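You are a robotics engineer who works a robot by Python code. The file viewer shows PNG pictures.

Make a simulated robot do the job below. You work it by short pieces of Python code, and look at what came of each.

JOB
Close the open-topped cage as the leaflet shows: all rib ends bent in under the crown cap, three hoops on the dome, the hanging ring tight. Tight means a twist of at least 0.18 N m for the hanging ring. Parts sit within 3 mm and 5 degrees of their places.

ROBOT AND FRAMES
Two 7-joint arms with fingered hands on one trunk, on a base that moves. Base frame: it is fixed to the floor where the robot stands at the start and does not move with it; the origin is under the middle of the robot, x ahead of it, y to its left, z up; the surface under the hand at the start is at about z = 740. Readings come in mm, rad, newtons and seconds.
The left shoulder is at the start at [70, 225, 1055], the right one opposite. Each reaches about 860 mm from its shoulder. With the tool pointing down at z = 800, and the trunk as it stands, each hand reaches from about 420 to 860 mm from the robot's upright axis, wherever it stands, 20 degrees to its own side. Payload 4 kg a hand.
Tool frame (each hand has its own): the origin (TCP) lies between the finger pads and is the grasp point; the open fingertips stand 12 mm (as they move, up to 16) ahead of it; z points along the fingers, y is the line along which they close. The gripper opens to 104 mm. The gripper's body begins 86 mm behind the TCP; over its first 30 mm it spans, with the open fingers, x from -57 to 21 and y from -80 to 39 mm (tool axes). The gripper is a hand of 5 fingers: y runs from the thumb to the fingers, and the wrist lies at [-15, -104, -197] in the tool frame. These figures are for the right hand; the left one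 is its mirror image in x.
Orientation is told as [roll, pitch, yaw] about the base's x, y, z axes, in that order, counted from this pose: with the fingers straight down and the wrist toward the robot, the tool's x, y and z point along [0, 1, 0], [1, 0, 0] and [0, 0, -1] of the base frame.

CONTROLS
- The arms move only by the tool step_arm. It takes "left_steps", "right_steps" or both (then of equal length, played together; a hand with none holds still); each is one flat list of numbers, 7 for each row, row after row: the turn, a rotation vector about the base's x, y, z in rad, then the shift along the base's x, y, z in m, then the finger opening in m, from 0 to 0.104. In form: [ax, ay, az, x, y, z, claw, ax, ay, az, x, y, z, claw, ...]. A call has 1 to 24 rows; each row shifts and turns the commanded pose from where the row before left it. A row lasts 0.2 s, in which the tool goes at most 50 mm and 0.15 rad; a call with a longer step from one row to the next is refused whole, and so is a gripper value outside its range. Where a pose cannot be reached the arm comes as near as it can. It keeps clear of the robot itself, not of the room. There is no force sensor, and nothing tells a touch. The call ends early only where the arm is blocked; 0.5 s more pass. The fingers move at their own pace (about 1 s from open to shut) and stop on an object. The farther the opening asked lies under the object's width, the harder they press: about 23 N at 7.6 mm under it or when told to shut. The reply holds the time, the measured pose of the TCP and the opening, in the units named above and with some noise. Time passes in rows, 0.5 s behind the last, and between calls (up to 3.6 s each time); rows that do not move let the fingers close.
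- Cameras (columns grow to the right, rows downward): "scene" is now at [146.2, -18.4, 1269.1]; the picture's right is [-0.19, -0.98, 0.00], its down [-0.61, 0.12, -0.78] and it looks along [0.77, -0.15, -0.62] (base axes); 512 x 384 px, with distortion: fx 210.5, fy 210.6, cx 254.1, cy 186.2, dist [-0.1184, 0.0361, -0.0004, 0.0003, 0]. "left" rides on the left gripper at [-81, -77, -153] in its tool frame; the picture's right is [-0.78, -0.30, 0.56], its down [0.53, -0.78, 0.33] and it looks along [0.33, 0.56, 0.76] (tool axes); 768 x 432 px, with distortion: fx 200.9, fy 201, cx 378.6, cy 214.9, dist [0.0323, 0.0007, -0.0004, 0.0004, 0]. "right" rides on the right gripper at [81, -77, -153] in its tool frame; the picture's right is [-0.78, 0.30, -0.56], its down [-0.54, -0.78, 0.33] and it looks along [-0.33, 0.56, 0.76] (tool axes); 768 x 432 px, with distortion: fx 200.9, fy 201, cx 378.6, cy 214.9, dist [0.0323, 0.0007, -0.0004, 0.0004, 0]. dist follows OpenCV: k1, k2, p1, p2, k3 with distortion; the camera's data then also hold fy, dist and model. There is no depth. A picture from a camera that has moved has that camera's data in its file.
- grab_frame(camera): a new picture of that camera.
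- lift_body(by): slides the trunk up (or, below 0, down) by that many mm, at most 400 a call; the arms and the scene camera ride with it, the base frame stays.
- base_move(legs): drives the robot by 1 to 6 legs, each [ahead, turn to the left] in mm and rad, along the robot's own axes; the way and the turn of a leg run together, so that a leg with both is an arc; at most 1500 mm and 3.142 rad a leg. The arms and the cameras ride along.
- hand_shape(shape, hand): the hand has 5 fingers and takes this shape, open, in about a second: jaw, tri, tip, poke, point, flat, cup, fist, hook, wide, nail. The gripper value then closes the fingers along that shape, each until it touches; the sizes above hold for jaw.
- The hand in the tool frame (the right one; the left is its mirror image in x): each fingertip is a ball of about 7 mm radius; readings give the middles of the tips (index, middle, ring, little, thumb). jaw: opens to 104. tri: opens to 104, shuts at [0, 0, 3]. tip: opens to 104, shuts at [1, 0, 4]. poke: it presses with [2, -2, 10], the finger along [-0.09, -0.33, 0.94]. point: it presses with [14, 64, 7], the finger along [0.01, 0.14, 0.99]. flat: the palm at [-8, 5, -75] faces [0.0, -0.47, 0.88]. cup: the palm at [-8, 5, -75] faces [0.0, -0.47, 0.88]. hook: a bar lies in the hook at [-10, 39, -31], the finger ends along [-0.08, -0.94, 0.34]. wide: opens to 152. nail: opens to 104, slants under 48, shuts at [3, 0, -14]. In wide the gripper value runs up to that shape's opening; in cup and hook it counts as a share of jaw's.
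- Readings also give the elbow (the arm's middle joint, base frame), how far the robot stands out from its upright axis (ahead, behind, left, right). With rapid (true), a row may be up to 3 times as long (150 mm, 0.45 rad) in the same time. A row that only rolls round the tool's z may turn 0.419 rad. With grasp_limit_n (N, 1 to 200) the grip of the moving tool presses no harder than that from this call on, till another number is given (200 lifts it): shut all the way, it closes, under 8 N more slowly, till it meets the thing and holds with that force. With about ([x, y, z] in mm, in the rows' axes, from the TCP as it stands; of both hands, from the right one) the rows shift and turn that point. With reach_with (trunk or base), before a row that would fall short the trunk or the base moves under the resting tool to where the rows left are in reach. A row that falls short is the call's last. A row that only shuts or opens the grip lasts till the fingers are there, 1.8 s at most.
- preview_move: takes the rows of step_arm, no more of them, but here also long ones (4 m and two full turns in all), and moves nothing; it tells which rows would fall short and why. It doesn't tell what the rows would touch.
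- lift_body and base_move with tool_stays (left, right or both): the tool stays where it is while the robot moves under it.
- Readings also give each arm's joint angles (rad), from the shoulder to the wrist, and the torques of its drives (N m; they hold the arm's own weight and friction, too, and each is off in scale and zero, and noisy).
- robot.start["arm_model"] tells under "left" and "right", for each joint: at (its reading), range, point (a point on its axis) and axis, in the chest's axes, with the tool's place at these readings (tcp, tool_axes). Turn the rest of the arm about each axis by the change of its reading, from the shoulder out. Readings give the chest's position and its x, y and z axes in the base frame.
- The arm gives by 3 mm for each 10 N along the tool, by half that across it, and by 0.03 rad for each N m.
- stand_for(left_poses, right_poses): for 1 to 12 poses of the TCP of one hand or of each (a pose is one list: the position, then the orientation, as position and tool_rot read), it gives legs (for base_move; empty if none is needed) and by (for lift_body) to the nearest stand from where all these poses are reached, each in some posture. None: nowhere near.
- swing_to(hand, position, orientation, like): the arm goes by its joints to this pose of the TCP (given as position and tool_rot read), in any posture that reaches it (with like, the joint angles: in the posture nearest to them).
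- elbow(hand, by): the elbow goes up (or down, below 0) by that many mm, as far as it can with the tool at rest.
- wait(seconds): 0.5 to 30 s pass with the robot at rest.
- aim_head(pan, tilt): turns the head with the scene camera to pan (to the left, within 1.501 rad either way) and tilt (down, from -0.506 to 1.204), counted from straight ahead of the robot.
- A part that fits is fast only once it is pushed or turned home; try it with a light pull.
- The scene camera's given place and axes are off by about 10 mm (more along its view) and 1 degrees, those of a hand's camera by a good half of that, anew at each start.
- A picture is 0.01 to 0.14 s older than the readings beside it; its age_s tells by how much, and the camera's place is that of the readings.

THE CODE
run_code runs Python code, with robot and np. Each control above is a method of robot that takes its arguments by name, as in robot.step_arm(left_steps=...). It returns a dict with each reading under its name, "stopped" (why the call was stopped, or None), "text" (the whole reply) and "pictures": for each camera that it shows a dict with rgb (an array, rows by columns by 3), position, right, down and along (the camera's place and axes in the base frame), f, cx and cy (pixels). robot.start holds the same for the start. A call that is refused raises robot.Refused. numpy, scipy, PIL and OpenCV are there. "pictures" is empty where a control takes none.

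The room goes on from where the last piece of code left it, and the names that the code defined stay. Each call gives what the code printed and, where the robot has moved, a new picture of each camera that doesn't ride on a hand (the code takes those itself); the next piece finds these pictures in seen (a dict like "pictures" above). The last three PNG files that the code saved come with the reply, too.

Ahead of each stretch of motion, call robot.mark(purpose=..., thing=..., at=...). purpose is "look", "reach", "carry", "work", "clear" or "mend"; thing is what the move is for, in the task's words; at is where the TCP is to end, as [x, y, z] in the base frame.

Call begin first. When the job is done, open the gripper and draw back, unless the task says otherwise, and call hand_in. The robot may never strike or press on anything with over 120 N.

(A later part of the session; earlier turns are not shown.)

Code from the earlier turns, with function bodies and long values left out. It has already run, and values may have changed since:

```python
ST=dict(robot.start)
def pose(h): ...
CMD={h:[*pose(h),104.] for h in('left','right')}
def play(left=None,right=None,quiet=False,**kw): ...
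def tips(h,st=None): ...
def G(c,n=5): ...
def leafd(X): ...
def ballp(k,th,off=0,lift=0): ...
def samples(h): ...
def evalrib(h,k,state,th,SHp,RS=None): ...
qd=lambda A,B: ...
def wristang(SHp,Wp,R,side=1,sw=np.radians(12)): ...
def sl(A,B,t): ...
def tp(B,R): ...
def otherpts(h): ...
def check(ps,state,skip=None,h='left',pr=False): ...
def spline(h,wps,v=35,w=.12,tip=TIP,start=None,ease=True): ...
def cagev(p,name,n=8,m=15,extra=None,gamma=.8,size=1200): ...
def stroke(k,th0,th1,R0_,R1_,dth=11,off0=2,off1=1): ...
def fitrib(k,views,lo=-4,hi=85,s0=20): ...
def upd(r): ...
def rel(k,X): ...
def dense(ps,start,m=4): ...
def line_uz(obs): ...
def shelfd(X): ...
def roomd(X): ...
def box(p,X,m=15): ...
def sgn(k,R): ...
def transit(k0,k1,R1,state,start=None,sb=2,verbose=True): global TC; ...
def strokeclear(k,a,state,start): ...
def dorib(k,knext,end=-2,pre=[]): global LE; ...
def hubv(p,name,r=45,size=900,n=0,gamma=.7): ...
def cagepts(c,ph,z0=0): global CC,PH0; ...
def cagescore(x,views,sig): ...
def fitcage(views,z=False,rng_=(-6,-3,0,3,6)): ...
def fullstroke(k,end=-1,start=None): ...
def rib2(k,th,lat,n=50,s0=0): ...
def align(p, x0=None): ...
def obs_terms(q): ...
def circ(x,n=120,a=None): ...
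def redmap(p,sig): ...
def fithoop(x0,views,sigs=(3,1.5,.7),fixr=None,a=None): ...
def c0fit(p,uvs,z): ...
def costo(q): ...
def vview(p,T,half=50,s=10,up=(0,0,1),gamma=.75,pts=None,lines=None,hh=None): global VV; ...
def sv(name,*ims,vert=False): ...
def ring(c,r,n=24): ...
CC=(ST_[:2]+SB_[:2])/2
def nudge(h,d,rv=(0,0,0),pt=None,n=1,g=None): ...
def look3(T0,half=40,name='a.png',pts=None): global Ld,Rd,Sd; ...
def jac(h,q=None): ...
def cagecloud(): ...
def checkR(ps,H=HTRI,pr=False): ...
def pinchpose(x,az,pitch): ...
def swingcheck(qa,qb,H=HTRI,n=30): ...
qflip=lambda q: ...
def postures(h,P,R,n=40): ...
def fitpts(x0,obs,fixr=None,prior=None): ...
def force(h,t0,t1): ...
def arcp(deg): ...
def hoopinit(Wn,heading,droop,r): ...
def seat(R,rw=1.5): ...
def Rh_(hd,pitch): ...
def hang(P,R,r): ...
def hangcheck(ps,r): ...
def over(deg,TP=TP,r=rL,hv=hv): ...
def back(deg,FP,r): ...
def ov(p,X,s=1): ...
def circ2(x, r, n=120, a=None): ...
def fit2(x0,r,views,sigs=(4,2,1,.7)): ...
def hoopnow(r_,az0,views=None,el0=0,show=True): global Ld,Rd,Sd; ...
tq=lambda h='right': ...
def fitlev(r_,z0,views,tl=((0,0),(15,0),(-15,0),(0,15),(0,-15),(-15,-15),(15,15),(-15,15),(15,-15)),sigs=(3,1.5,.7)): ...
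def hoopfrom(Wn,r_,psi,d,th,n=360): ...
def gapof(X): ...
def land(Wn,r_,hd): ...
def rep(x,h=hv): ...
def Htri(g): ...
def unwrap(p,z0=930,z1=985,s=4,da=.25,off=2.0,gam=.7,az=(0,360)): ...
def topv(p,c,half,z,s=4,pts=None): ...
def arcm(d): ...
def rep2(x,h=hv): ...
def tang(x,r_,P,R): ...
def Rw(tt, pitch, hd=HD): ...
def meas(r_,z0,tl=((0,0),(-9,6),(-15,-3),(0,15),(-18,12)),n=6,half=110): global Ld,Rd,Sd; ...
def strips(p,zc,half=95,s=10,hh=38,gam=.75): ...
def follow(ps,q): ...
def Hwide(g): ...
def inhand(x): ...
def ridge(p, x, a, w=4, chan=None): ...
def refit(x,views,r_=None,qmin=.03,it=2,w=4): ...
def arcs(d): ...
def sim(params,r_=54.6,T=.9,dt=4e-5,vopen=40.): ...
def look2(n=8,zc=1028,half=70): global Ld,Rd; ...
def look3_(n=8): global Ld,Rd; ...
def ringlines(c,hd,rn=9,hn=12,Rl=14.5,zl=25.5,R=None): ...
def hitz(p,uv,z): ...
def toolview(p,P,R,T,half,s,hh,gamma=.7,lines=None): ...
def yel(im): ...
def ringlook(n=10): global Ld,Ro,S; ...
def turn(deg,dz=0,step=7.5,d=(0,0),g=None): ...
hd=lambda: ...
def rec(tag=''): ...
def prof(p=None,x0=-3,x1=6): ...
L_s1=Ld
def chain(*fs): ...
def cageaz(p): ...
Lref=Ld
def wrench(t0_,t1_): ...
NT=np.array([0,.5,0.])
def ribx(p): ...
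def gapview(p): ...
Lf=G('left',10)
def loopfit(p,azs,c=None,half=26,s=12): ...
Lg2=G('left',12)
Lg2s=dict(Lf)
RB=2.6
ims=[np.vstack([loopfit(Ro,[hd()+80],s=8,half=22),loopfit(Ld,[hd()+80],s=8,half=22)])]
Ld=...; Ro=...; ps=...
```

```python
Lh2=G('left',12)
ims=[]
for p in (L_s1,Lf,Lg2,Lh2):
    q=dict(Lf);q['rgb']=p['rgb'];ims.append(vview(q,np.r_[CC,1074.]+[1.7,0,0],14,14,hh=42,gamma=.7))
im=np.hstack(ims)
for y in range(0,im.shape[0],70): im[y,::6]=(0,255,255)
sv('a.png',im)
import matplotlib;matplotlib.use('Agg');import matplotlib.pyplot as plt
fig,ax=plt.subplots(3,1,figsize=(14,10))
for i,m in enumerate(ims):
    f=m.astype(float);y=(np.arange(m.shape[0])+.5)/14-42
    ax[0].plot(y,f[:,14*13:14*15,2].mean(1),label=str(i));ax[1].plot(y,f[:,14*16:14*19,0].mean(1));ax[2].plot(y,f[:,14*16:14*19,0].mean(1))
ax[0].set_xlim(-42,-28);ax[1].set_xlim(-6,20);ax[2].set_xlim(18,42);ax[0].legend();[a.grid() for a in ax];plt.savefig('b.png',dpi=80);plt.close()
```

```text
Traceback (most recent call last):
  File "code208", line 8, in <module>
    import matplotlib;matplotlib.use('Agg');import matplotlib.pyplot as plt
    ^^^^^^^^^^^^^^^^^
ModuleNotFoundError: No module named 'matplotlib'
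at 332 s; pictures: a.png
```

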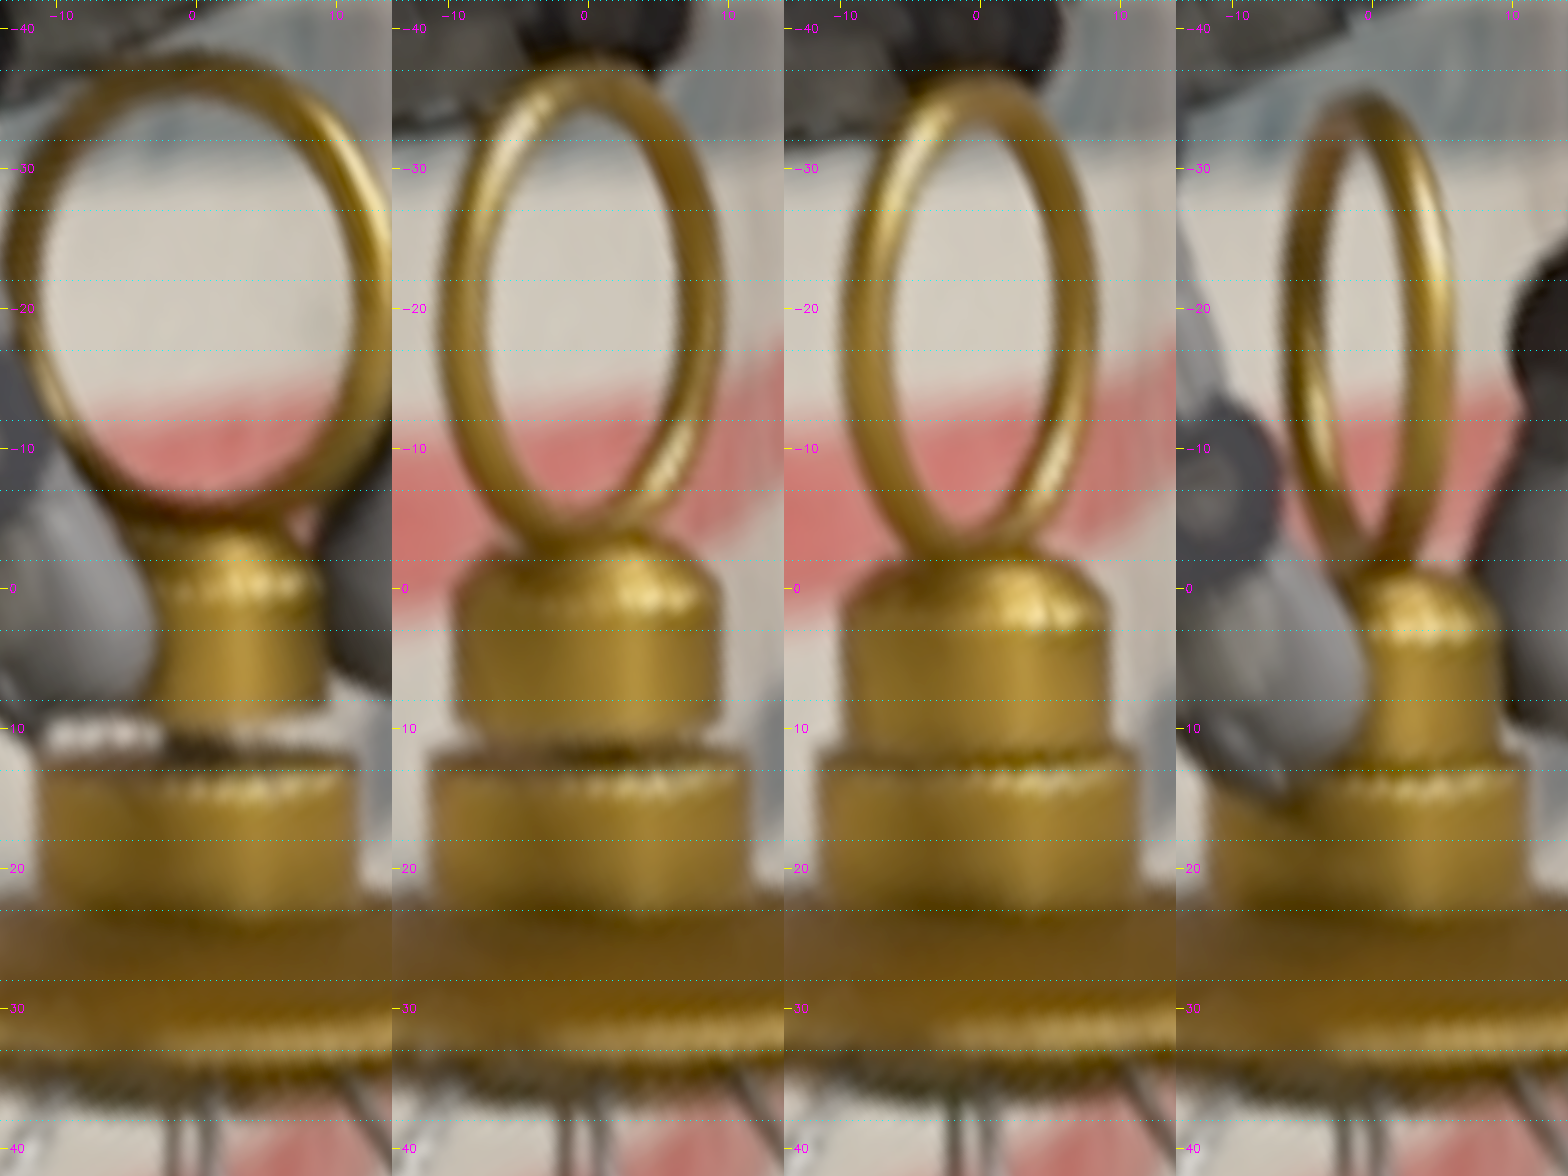

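```python
ims=[];RB=2.2
for k in range(4):
    play(right=turn(-23.5,-.03,step=6),quiet=True);rec('s10')
    Ld=G('left',4);Ro=G('right',4);x=ribx(Ld);print('rib',x,pose('right')[0]-CMD['right'][0],ST['right_tool_rot']);ims.append(np.vstack([loopfit(Ro,[hd()+86],s=8,half=22),loopfit(Ld,[hd()+86],s=8,half=22)]))
    if abs(x-RB)>2.8: print('cage turns');break
sv('a.png',np.hstack(ims));sv('b.png',np.vstack([vview(p,[*CC,1000],100,6,hh=55) for p in(Lref,Ld)]))
```

```text
s10 hd -4.3 [18.44  0.88  7.38 -0.4  -1.03  0.41 -0.04] [  9.4  11.8   4.   -9.4  11.4   3.    0.3 -14.    3.2]
rib 1.2715484811855278 [-0.3  -1.08  1.52] [-0.001, -0.005, -0.074]
s10 hd -27.8 [19.49  0.99  6.92 -0.87 -1.31 -0.18 -0.02] [  6.7  12.4   4.2  -9.9  10.9   3.3   2.3 -14.3   2.8]
rib 1.6760848098671584 [ 1.44 -0.28  0.45] [0.002, -0.001, -0.482]
s10 hd -51.3 [19.61  1.11  6.64 -0.78 -1.67 -0.11  0.2 ] [ 10.9  10.    4.5  -9.5  11.6   2.9   2.3 -14.3   2.8]
rib 1.694980559864476 [ 0.01 -0.63  1.88] [-0.001, -0.006, -0.895]
s10 hd -74.8 [19.42  0.41  3.94  0.84 -1.   -0.95 -0.02] [  7.7  10.8   4.6  -7.9  11.5   2.2   2.  -14.1   2.9]
rib 2.889787253296435 [ 1.23 -0.43  2.01] [0.002, 0.001, -1.298]
at 337 s; pictures: scene, a.png, b.png
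```

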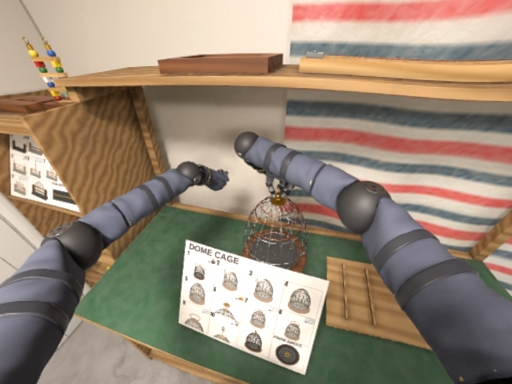

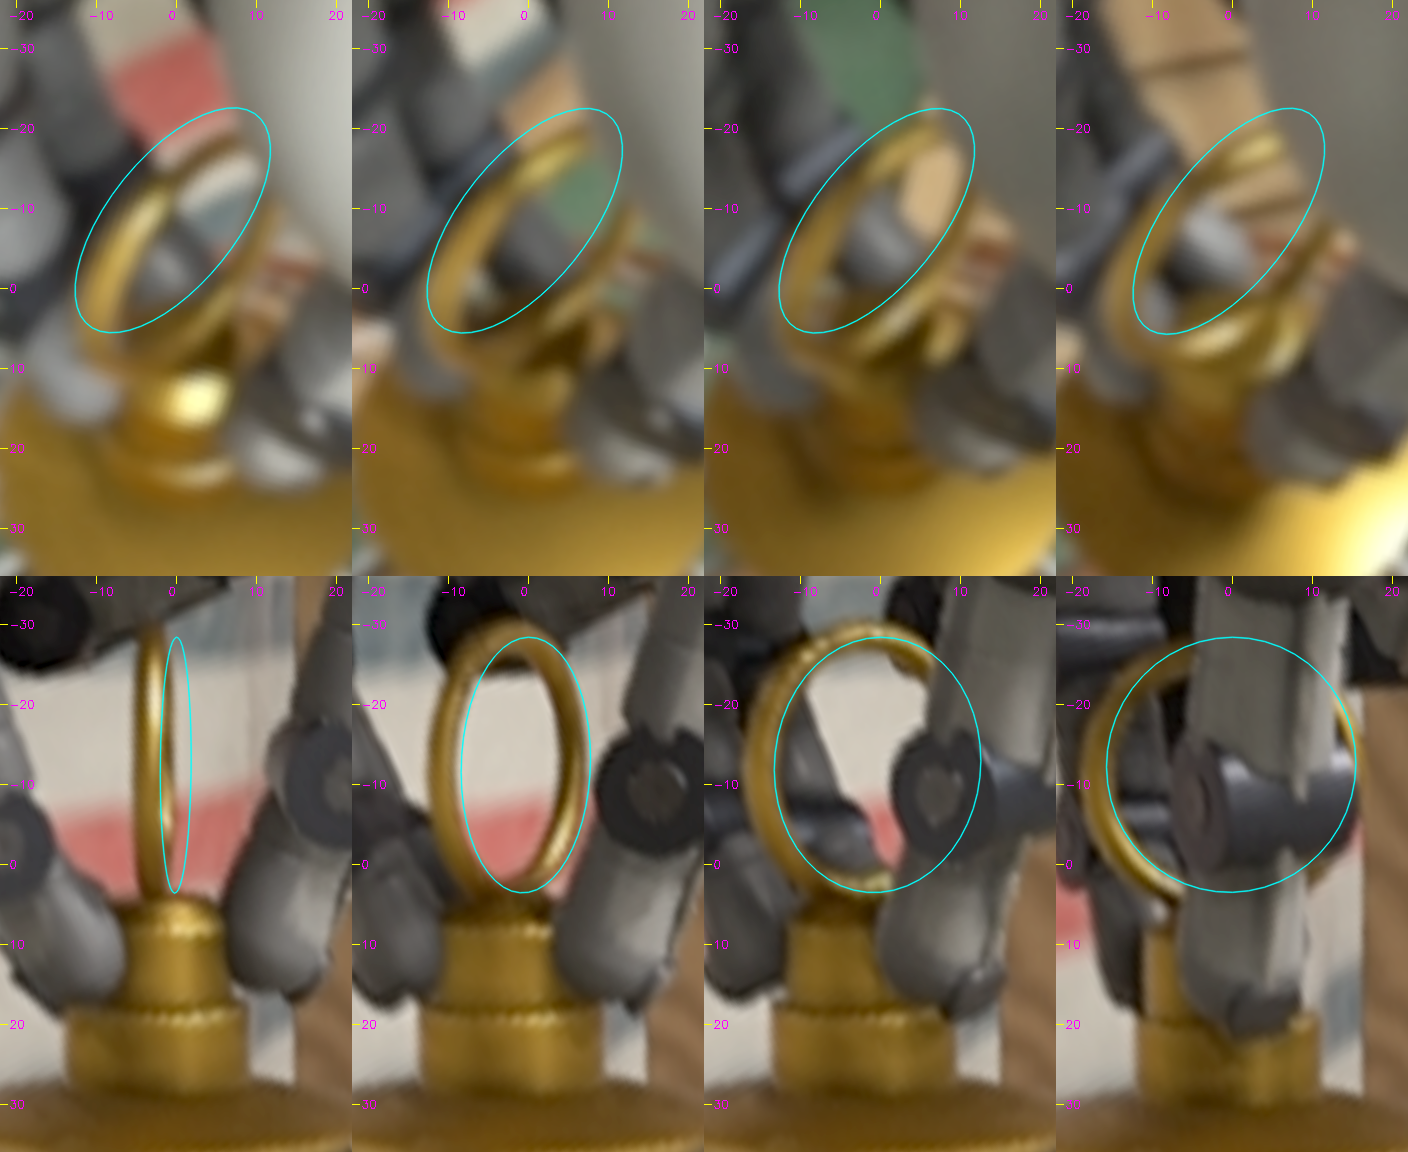

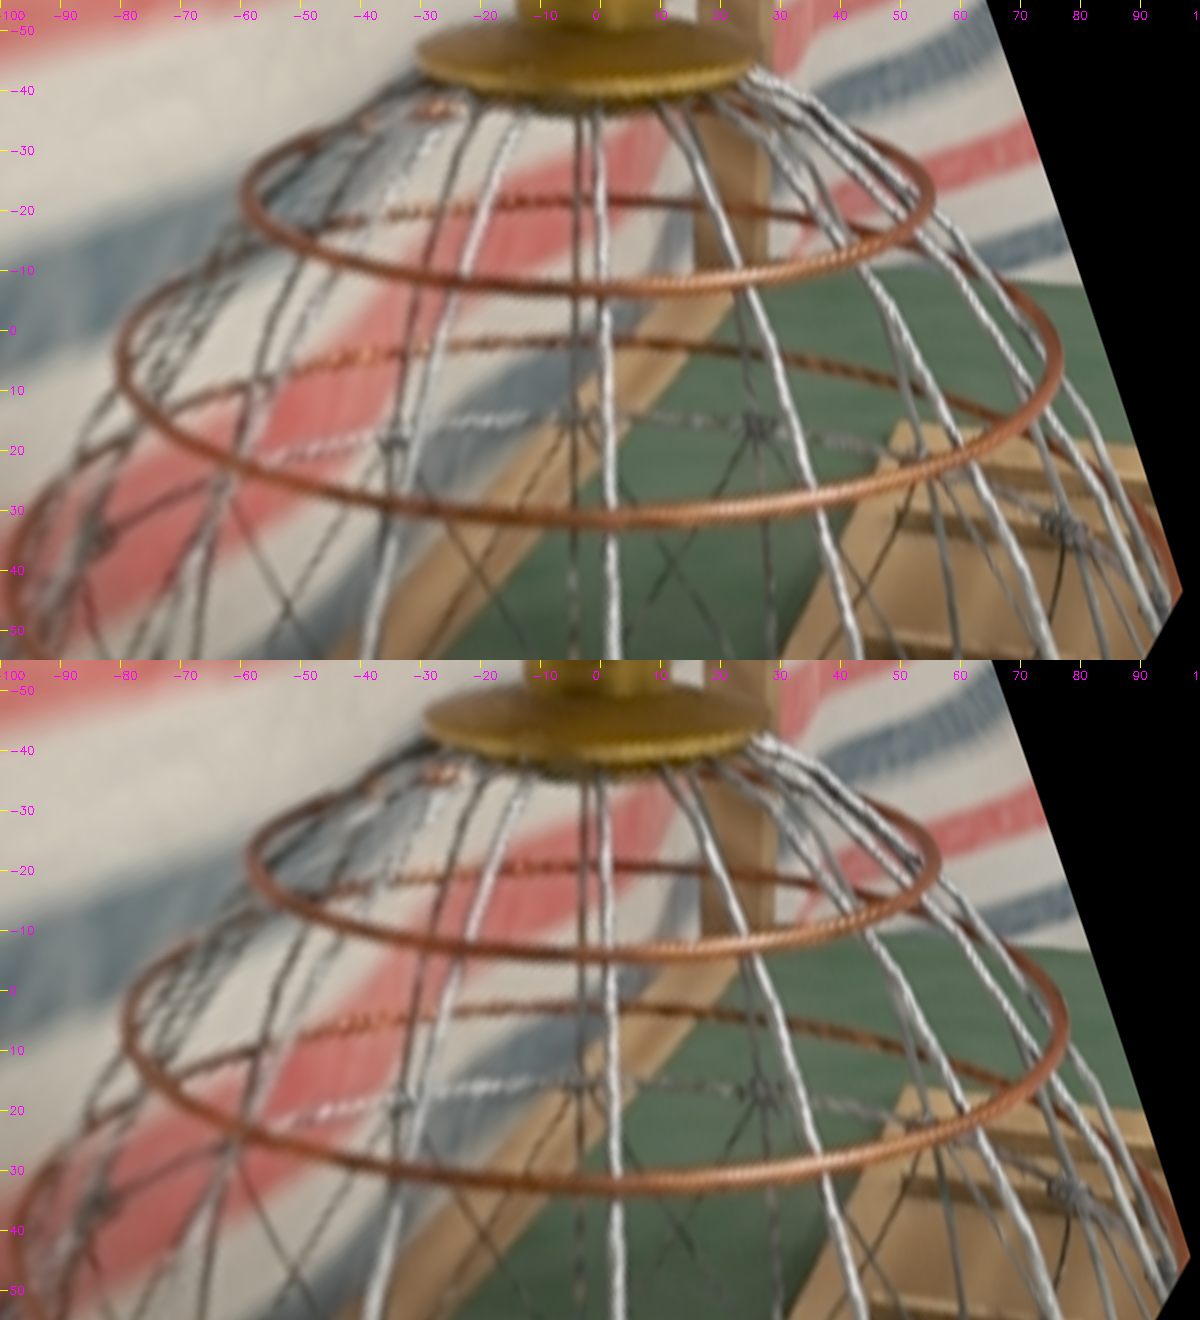

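```python
def stroke(rel,parts,seg,back=160,tag='s',dz=-.2,d=(0,0),up=.2):
    global Ld,Ro,LS
    robot.mark(purpose='reach',thing='hanging ring',at=[float(x) for x in CMD['right'][0]+[0,0,up]])
    ps=chain(lambda:nudge('right',[0,0,0],g=34),lambda:turn(back,up,step=8.2,d=d))
    play(right=ps);rec('free')
    Ld=G('left',4);Ro=G('right',4);ims=[np.vstack([loopfit(Ro,[hd()+rel],s=7,half=20),loopfit(Ld,[hd()+rel],s=7,half=20)])];LS=[Ld]
    robot.mark(purpose='work',thing='hanging ring',at=[float(x) for x in CMD['right'][0]])
    for k in range(parts):
        ps=chain(lambda:nudge('right',[0,0,dz],g=0),lambda:turn(-seg,-.05,step=6.5)) if k==0 else turn(-seg,-.05,step=6.5)
        play(right=ps,quiet=True);rec(tag)
        Ld=G('left',6);Ro=G('right',4);x=ribx(Ld);LS.append(Ld);print('rib',round(x,1),pose('right')[0]-CMD['right'][0],round(np.degrees(ST['right_tool_rot'][2])-hd(),2));ims.append(np.vstack([loopfit(Ro,[hd()+rel],s=7,half=20),loopfit(Ld,[hd()+rel],s=7,half=20)]))
        if abs(x-RB)>2.8: print('cage turns');break
        if tq()[6]-.15*tq()[5]>.3: print('torque up');break
    sv('a.png',np.hstack(ims));sv('b.png',np.vstack([vview(p,[*CC,1000],100,6,hh=55) for p in(Lref,Ld)]))
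stroke(-82,3,30,tag='s11')
def heights(ps):
    ims=[]
    for p in ps:
        q=dict(Lf);q['rgb']=p['rgb'];ims.append(vview(q,np.r_[CC,1074.]+[1.7,0,0],14,14,hh=42,gamma=.7))
    im=np.hstack(ims)
    for y in range(0,im.shape[0],70): im[y,::6]=(0,255,255)
    return im
sv('c.png',heights([Lg2,Lh2,G('left',12)]))
```

```text
right [ 970.7  169.3 1074.1] [ 0.01 -0.01  1.49] g 33.5 err [ 0.94 -1.74  2.31] [6. 4. 1.] q [ 1.47  0.25 -1.18  0.63  1.81 -1.44 -1.17]
free hd 85.2 [19.69 -0.14  4.55  3.05  0.67  0.42 -0.03] [  8.5  23.6   4.   -9.2  24.    4.2   0.1 -24.5   3.4]
s11 hd 55.2 [19.67  1.06  7.82  1.11 -0.04  1.14 -0.03] [  7.9  12.7   4.1  -9.6  11.8   4.3  -1.3 -12.7   2. ]
rib 2.9 [1.09 0.27 1.26] 0.49
s11 hd 25.2 [20.    1.35  8.9  -0.88 -1.04  0.96 -0.08] [  8.3  11.8   4.4  -9.6  11.1   1.9  -1.3 -12.7   2. ]
rib 2.7 [-0.05 -0.13  1.31] 0.3
s11 hd -4.8 [19.46  1.31  8.32 -1.25 -1.8   0.49  0.04] [  9.1  10.8   3.6  -9.6  11.1   1.9  -1.3 -13.7   2.3]
rib 2.5 [1.9  0.62 2.06] 0.5
at 348 s; pictures: scene, a.png, b.png, c.png
```

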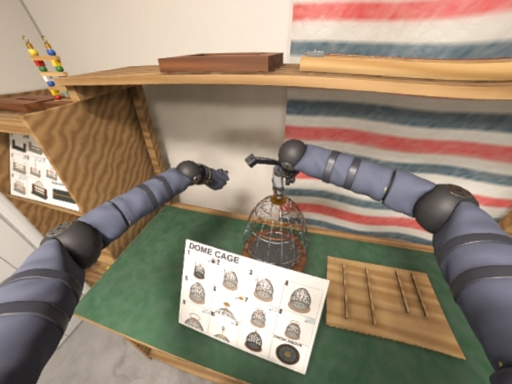

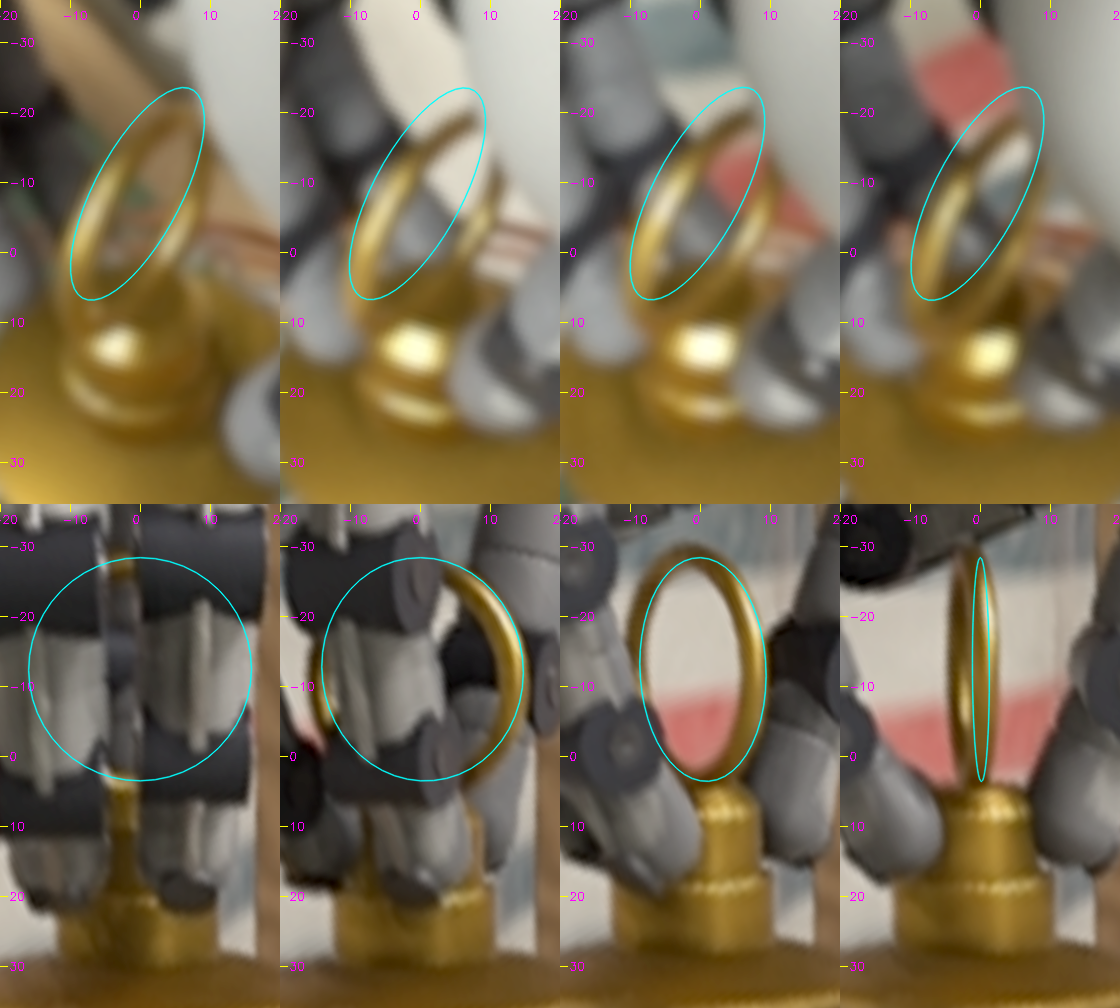

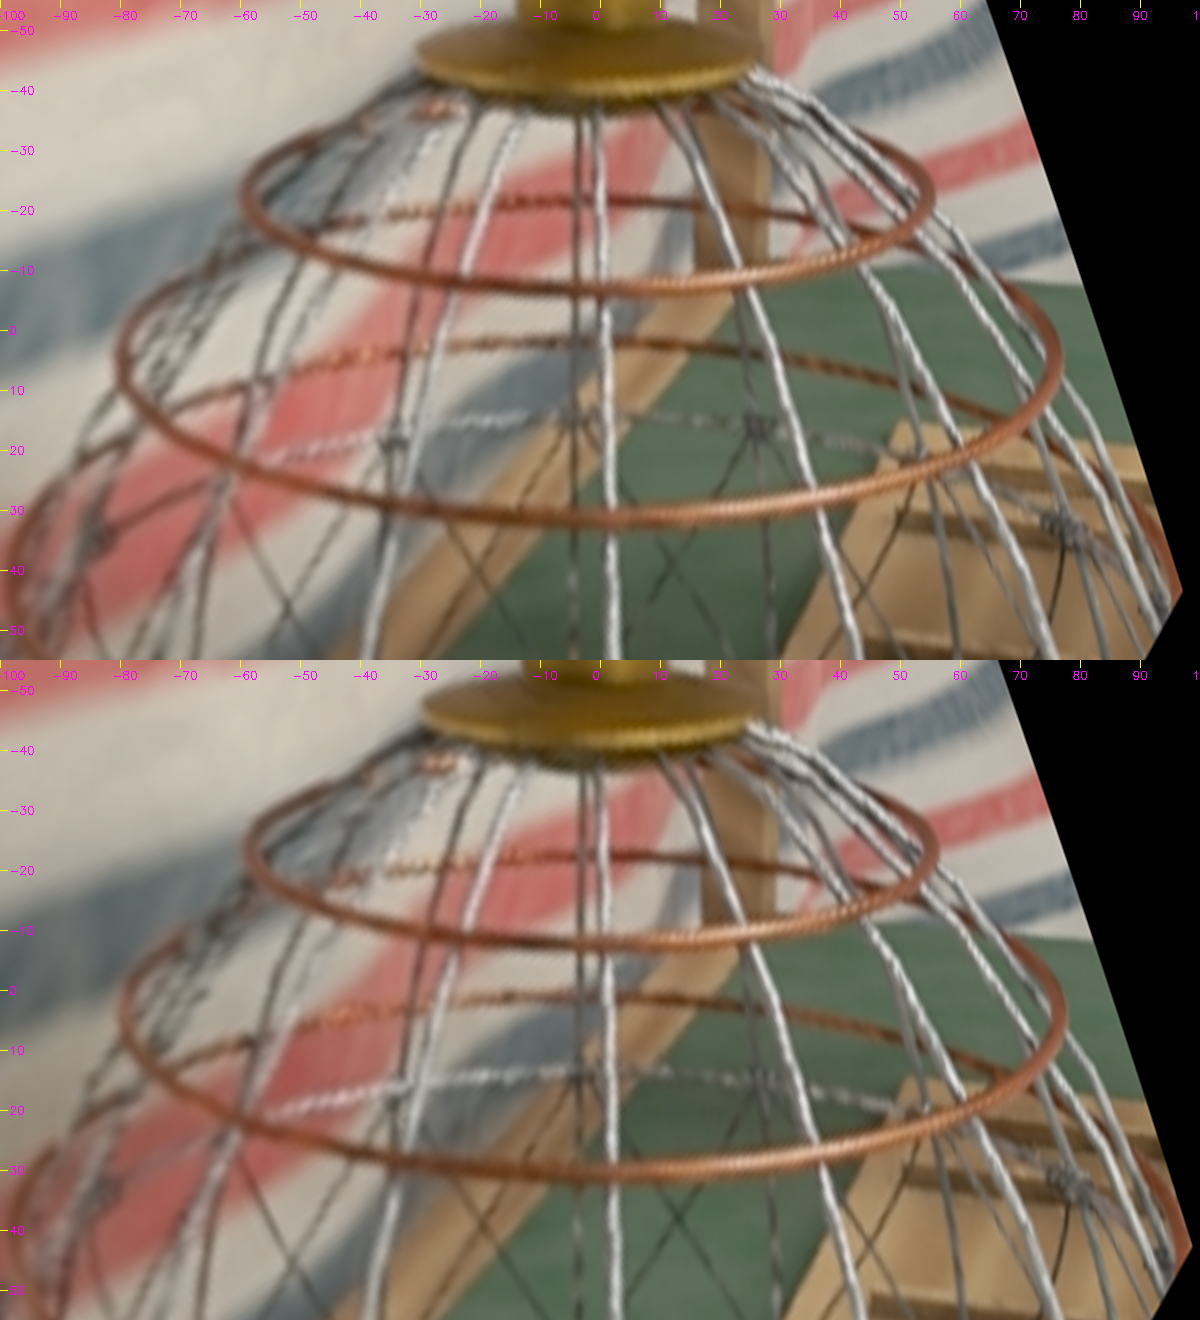

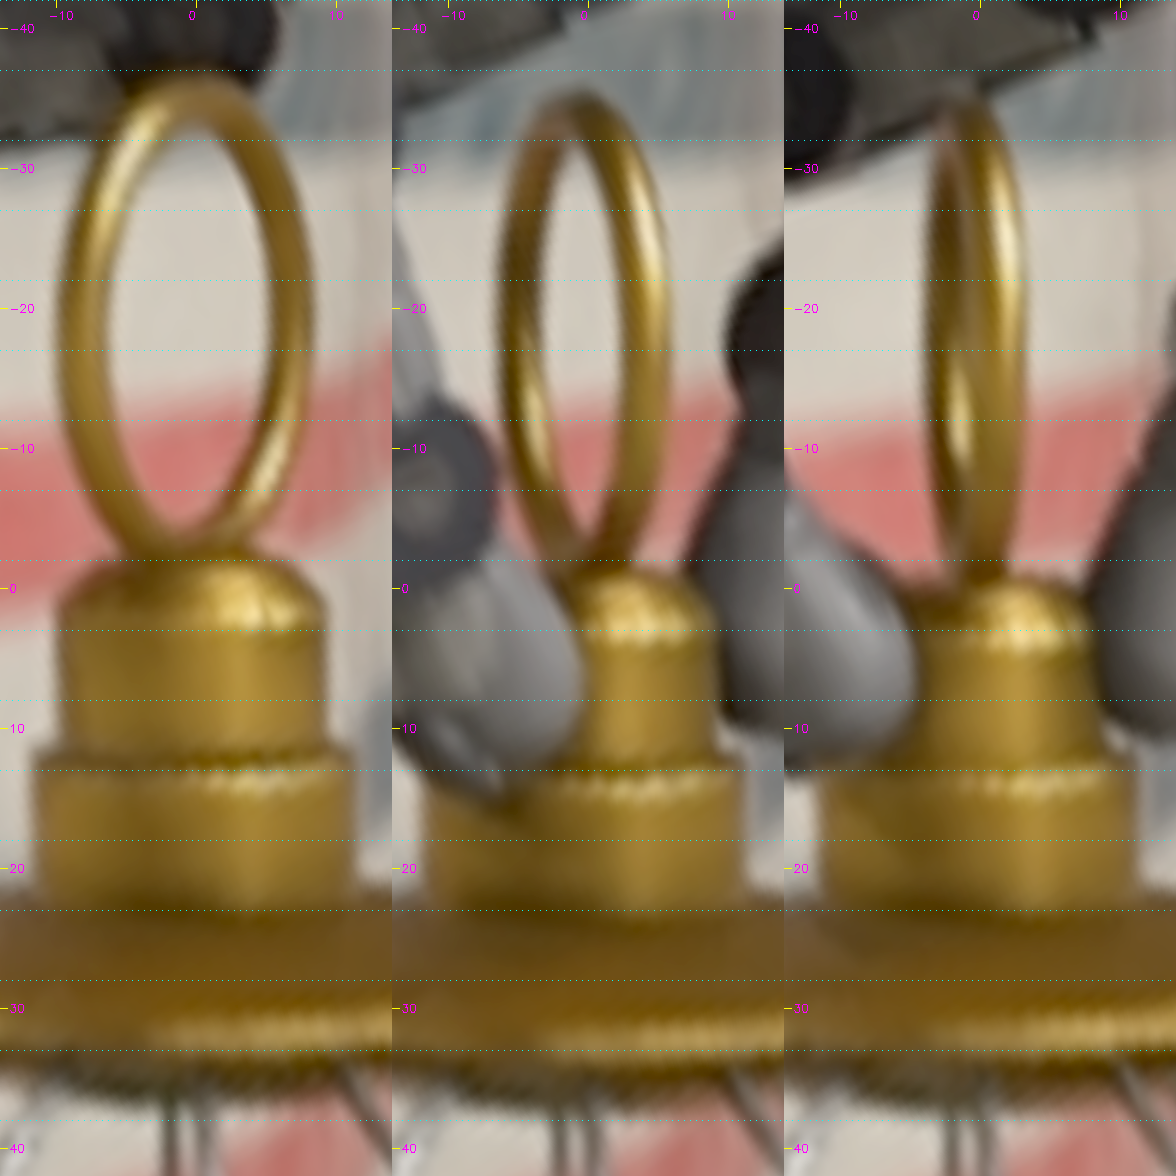

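```python
def more(rel,parts,seg,tag='s'):
    global Ld,Ro
    ims=[]
    for k in range(parts):
        play(right=turn(-seg,-.05,step=6.5),quiet=True);rec(tag)
        Ld=G('left',6);Ro=G('right',4);x=ribx(Ld);print('rib',round(x,1),pose('right')[0]-CMD['right'][0],round(np.degrees(ST['right_tool_rot'][2])-hd(),2));ims.append(np.vstack([loopfit(Ro,[hd()+rel],s=8,half=22),loopfit(Ld,[hd()+rel],s=8,half=22)]))
        if abs(x-RB)>2.8: print('cage turns');break
        if tq()[6]-.15*tq()[5]>.35: print('torque up');break
    sv('a.png',np.hstack(ims));sv('b.png',np.vstack([vview(p,[*CC,1000],100,6,hh=55) for p in(Lref,Ld)]))
more(-80,3,23.4,'s11')
```

```text
s11 hd -28.2 [18.32  1.07  5.94 -0.63 -1.35 -0.18  0.04] [  9.1  10.8   3.6  -9.6  11.1   1.9  -1.3 -13.7   2.3]
rib 2.4 [2.04 0.52 2.01] 0.07
s11 hd -51.6 [18.92  1.85  5.71 -1.45 -1.53 -0.59 -0.01] [  9.1  10.8   3.6  -9.6  11.1   1.9  -1.3 -13.7   2.3]
rib 2.6 [2.11 0.27 2.06] 0.38
s11 hd -75.0 [19.86  2.42  3.68 -0.39 -1.24 -0.92  0.01] [  9.1  10.8   3.6  -9.6  11.1   1.9  -1.3 -13.7   2.3]
rib 1.9 [1.43 0.67 0.31] 0.34
at 351 s; pictures: scene, a.png, b.png
```

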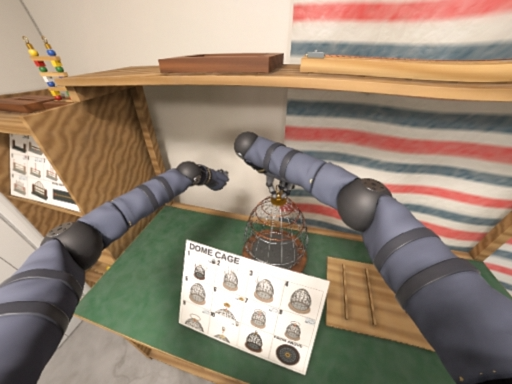

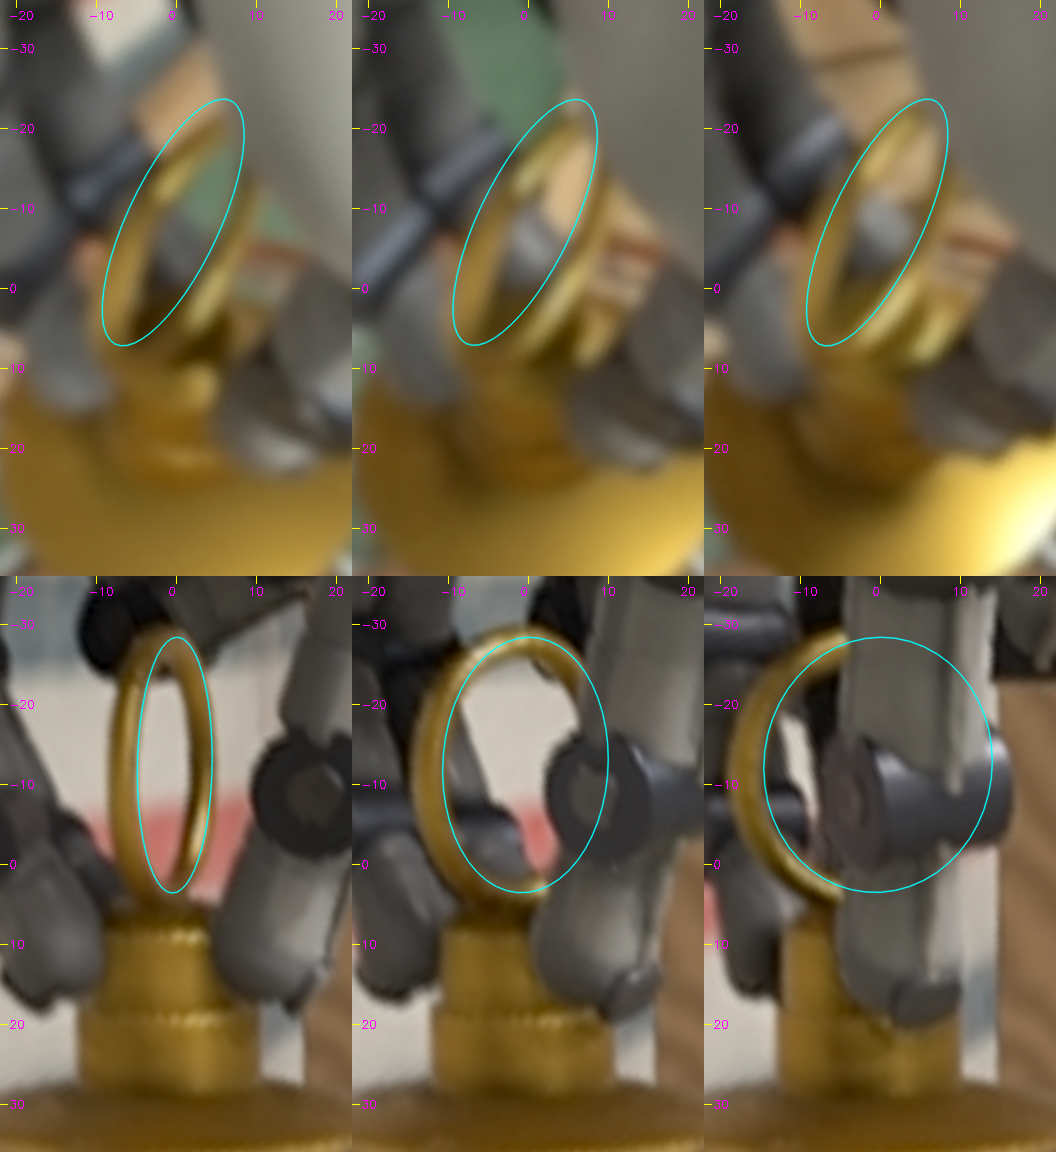

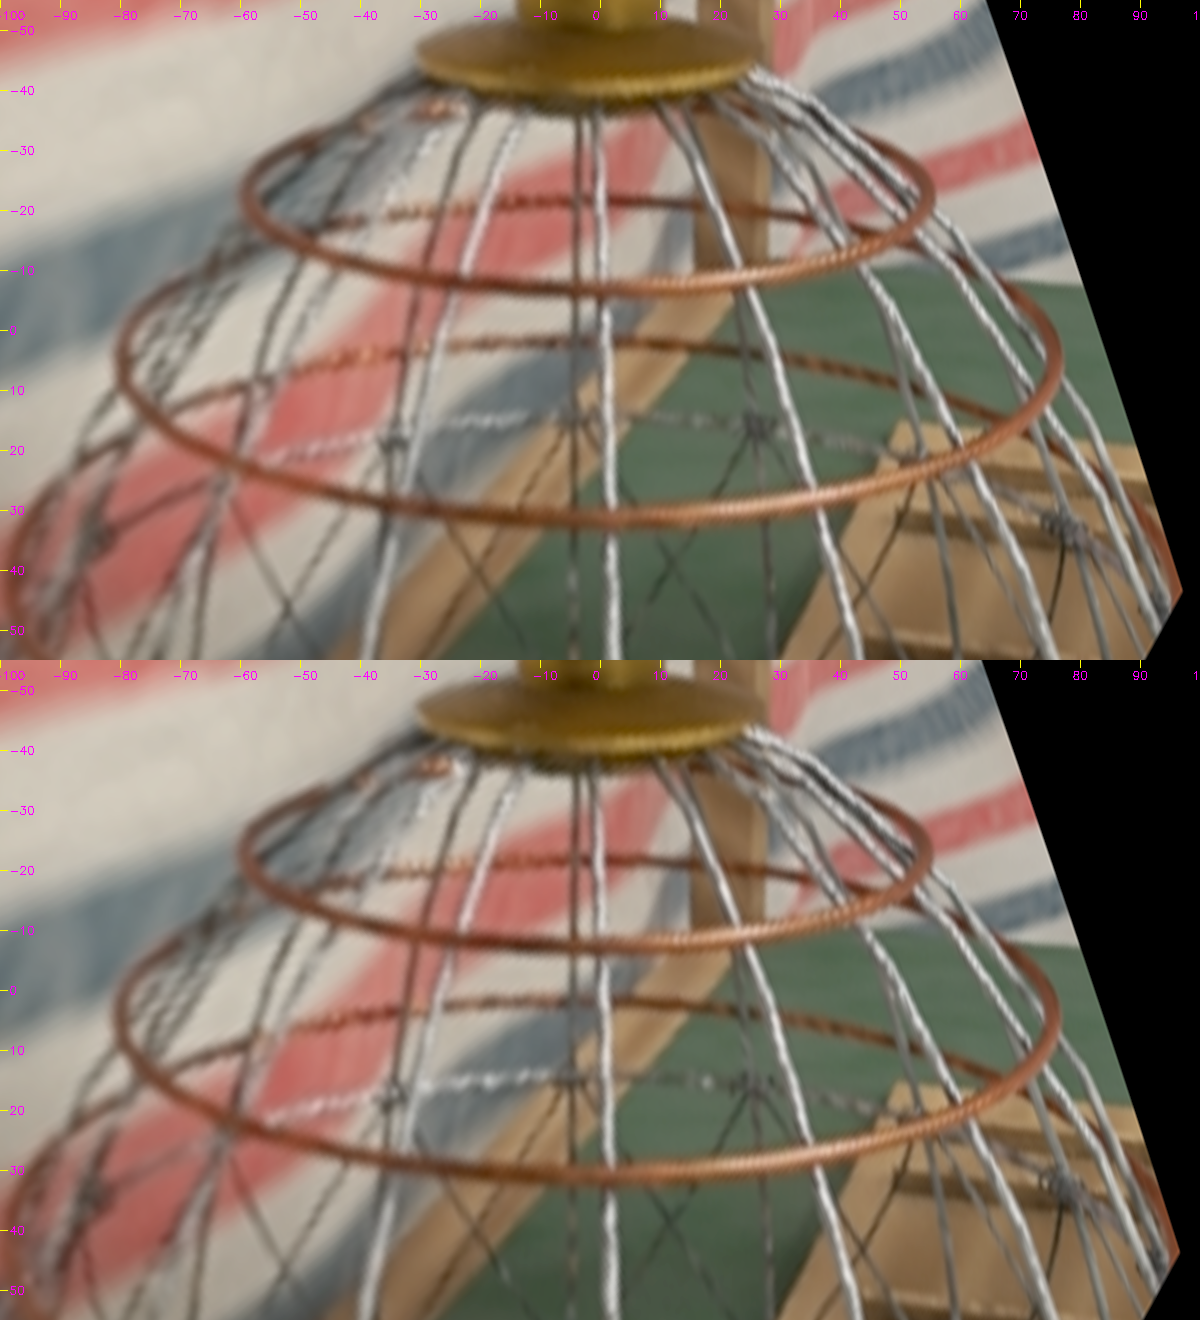

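```python
stroke(-60,3,20,tag='s12',d=(.5,0))
```

```text
right [ 972.2  169.2 1073.7] [0.   0.   1.49] g 35.0 err [ 1.94 -1.84  2.21] [0. 2. 5.] q [ 1.48  0.26 -1.22  0.63  1.84 -1.44 -1.17]
free hd 85.0 [20.02  0.45  4.42  2.7   0.6   0.4   0.  ] [  8.4  23.6   4.1  -8.8  24.2   3.6  -0.2 -24.5   3.8]
s12 hd 65.0 [18.77  0.42  6.56  0.97  0.43  0.7  -0.06] [  9.8  13.3   4.4  -9.8  11.1   2.8  -2.7 -12.1   1.7]
rib 2.9 [ 0.81 -0.59  0.46] 0.2
s12 hd 45.0 [18.53  2.06  8.51 -0.2  -0.37  1.35  0.06] [  8.   12.7   3.6  -9.8  11.1   2.8  -1.4 -12.1   2.4]
rib 1.4 [-0.35 -0.79  0.81] 0.72
s12 hd 25.0 [18.33 -1.04  9.22  0.55 -0.4   1.56  0.14] [  6.1  14.1   3.3  -9.8   3.6  -1.3   1.6 -12.6   2. ]
rib 2.6 [ 2.85 -5.03  1.06] 0.27
at 362 s; pictures: scene, a.png, b.png
```

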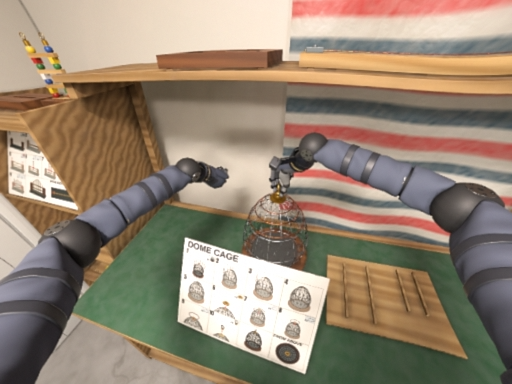

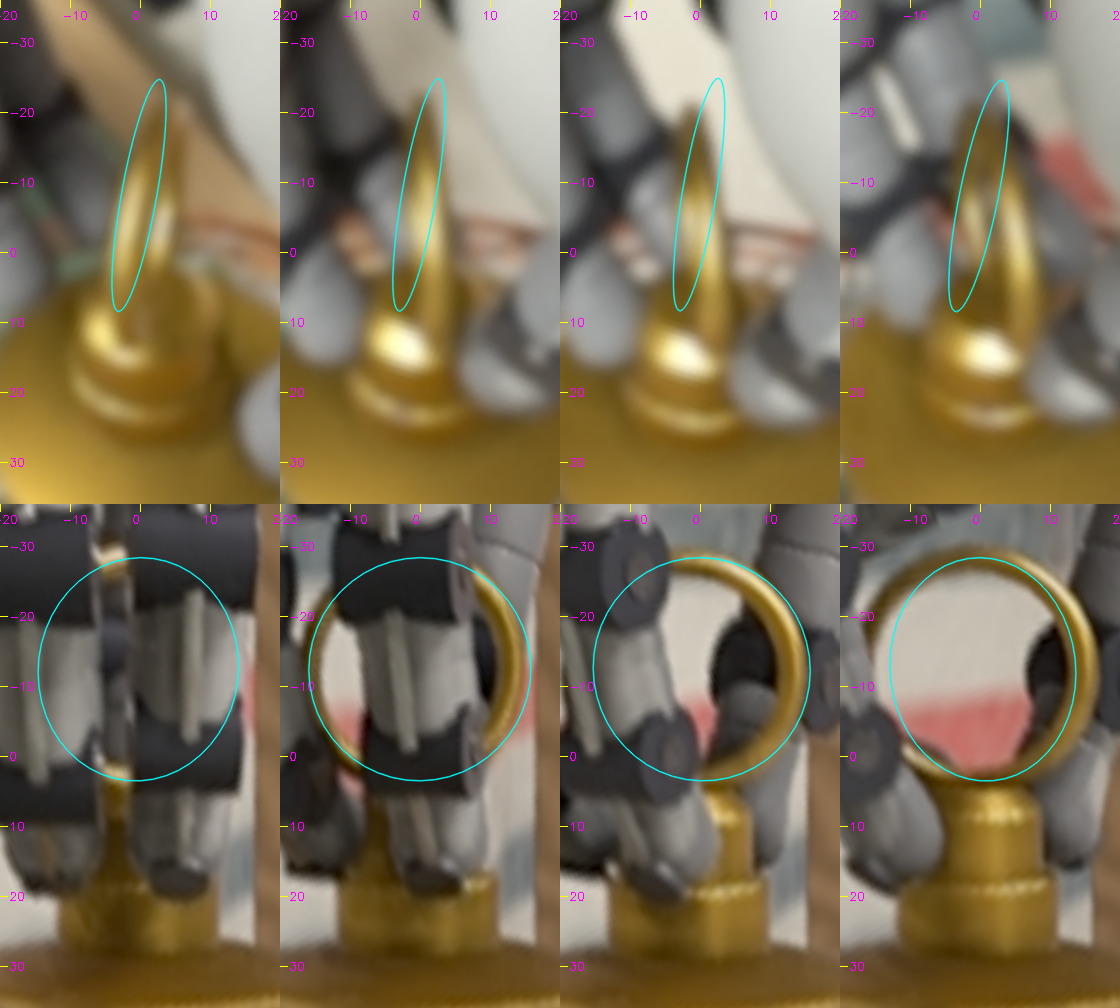

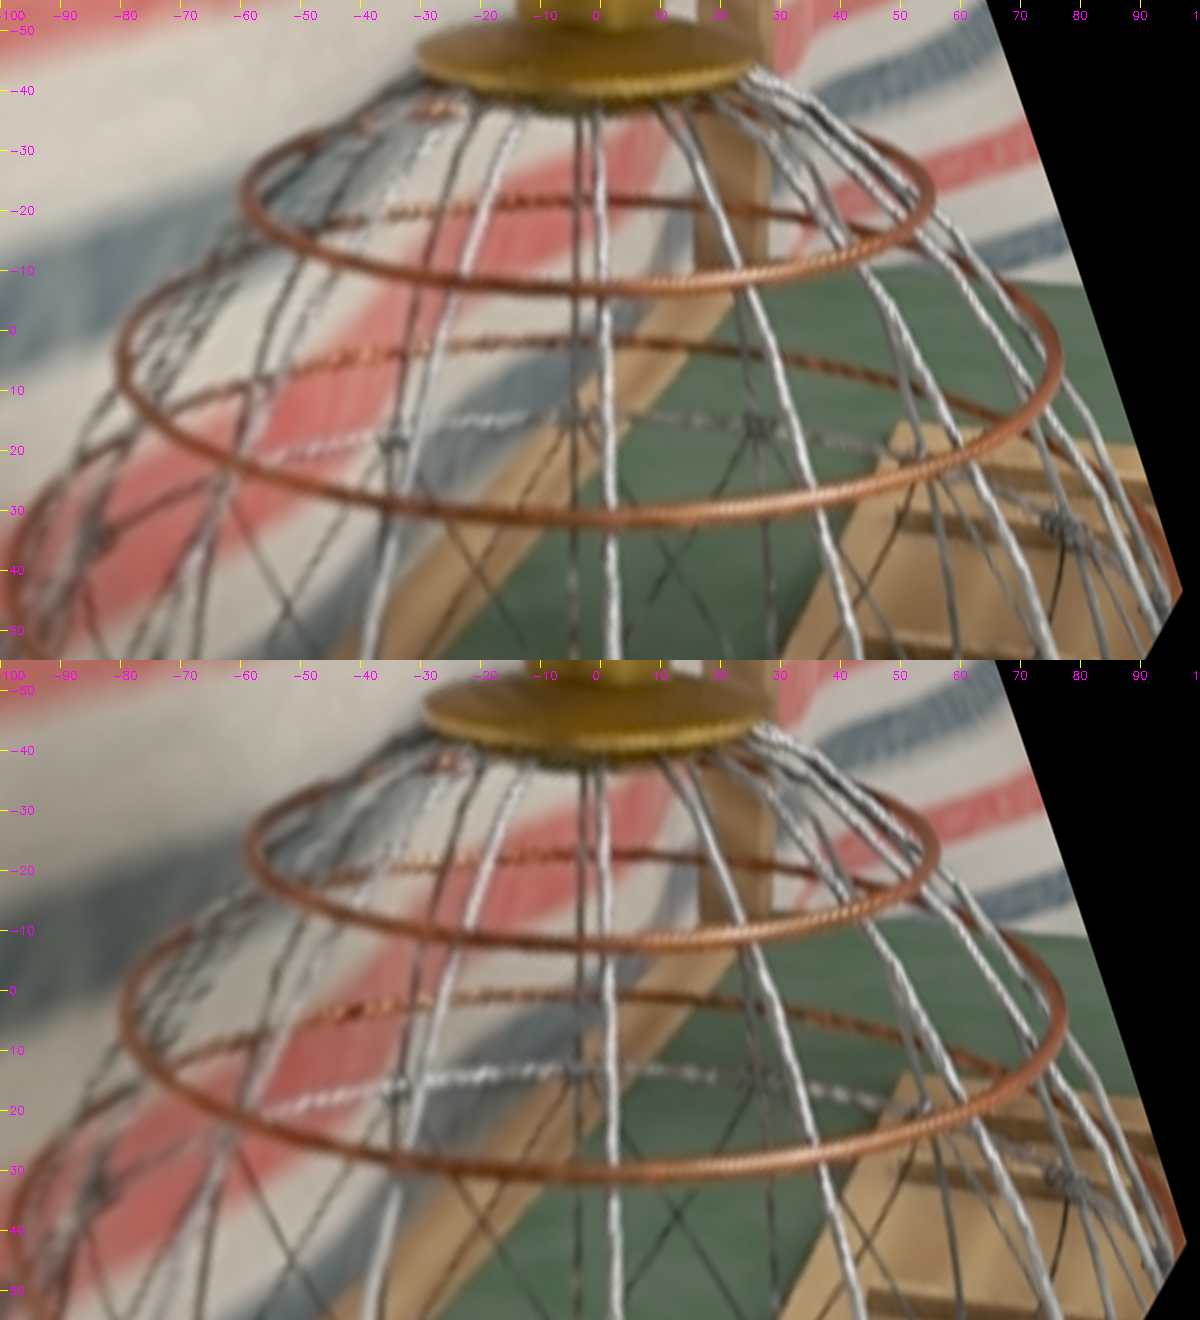

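```python
P,R,g=CMD['right'];AX=P+R@NT;print('axis',AX,hd())
robot.mark(purpose='reach',thing='hanging ring',at=[float(x) for x in AX+[0,0,20]])
Rw_=Rh_(46,0);CT=np.array([-3.5,-.2,0])
Pw=AX+[0,0,19.5]-Rw_@CT
ps=[(P-2.5*R[:,0],R,36),((P+Pw)/2+[0,0,-4],Rh_(32,0),38),((P+3*Pw)/4+[0,0,1],Rh_(39,0),38),(Pw,Rw_,34)]
play(right=ps);rec('free')
Ld=G('left',10);Ro=G('right',10);S=G('scene',8);Tp=tips('right')[[0,1,4]]
T=np.r_[CC,1085.]
sv('a.png',np.hstack([vview(p,T,32,10,hh=38,gamma=.75,pts=Tp,lines=[ringlines(np.r_[CC,1060.5],-10,9.4,9,15.9,29.4)[2]]) for p in(Ld,Ro,S)]))
```

```text
axis [ 970.3   171.54 1071.14] 25.000000000000046
right [ 968.5  172.1 1092.3] [ 0.   -0.    0.81] g 32.5 err [ 0.58 -2.02  1.66] [ 1. -1.  6.] q [ 1.55  0.5  -1.41  1.19  1.59 -1.06 -0.15]
free hd 46.0 [18.58 -0.01  7.05  0.82  0.14  0.75 -0.04] [  8.6  22.9   4.4  -7.2  23.7   3.3   0.2 -25.    3.5]
at 364 s; pictures: scene, a.png
```

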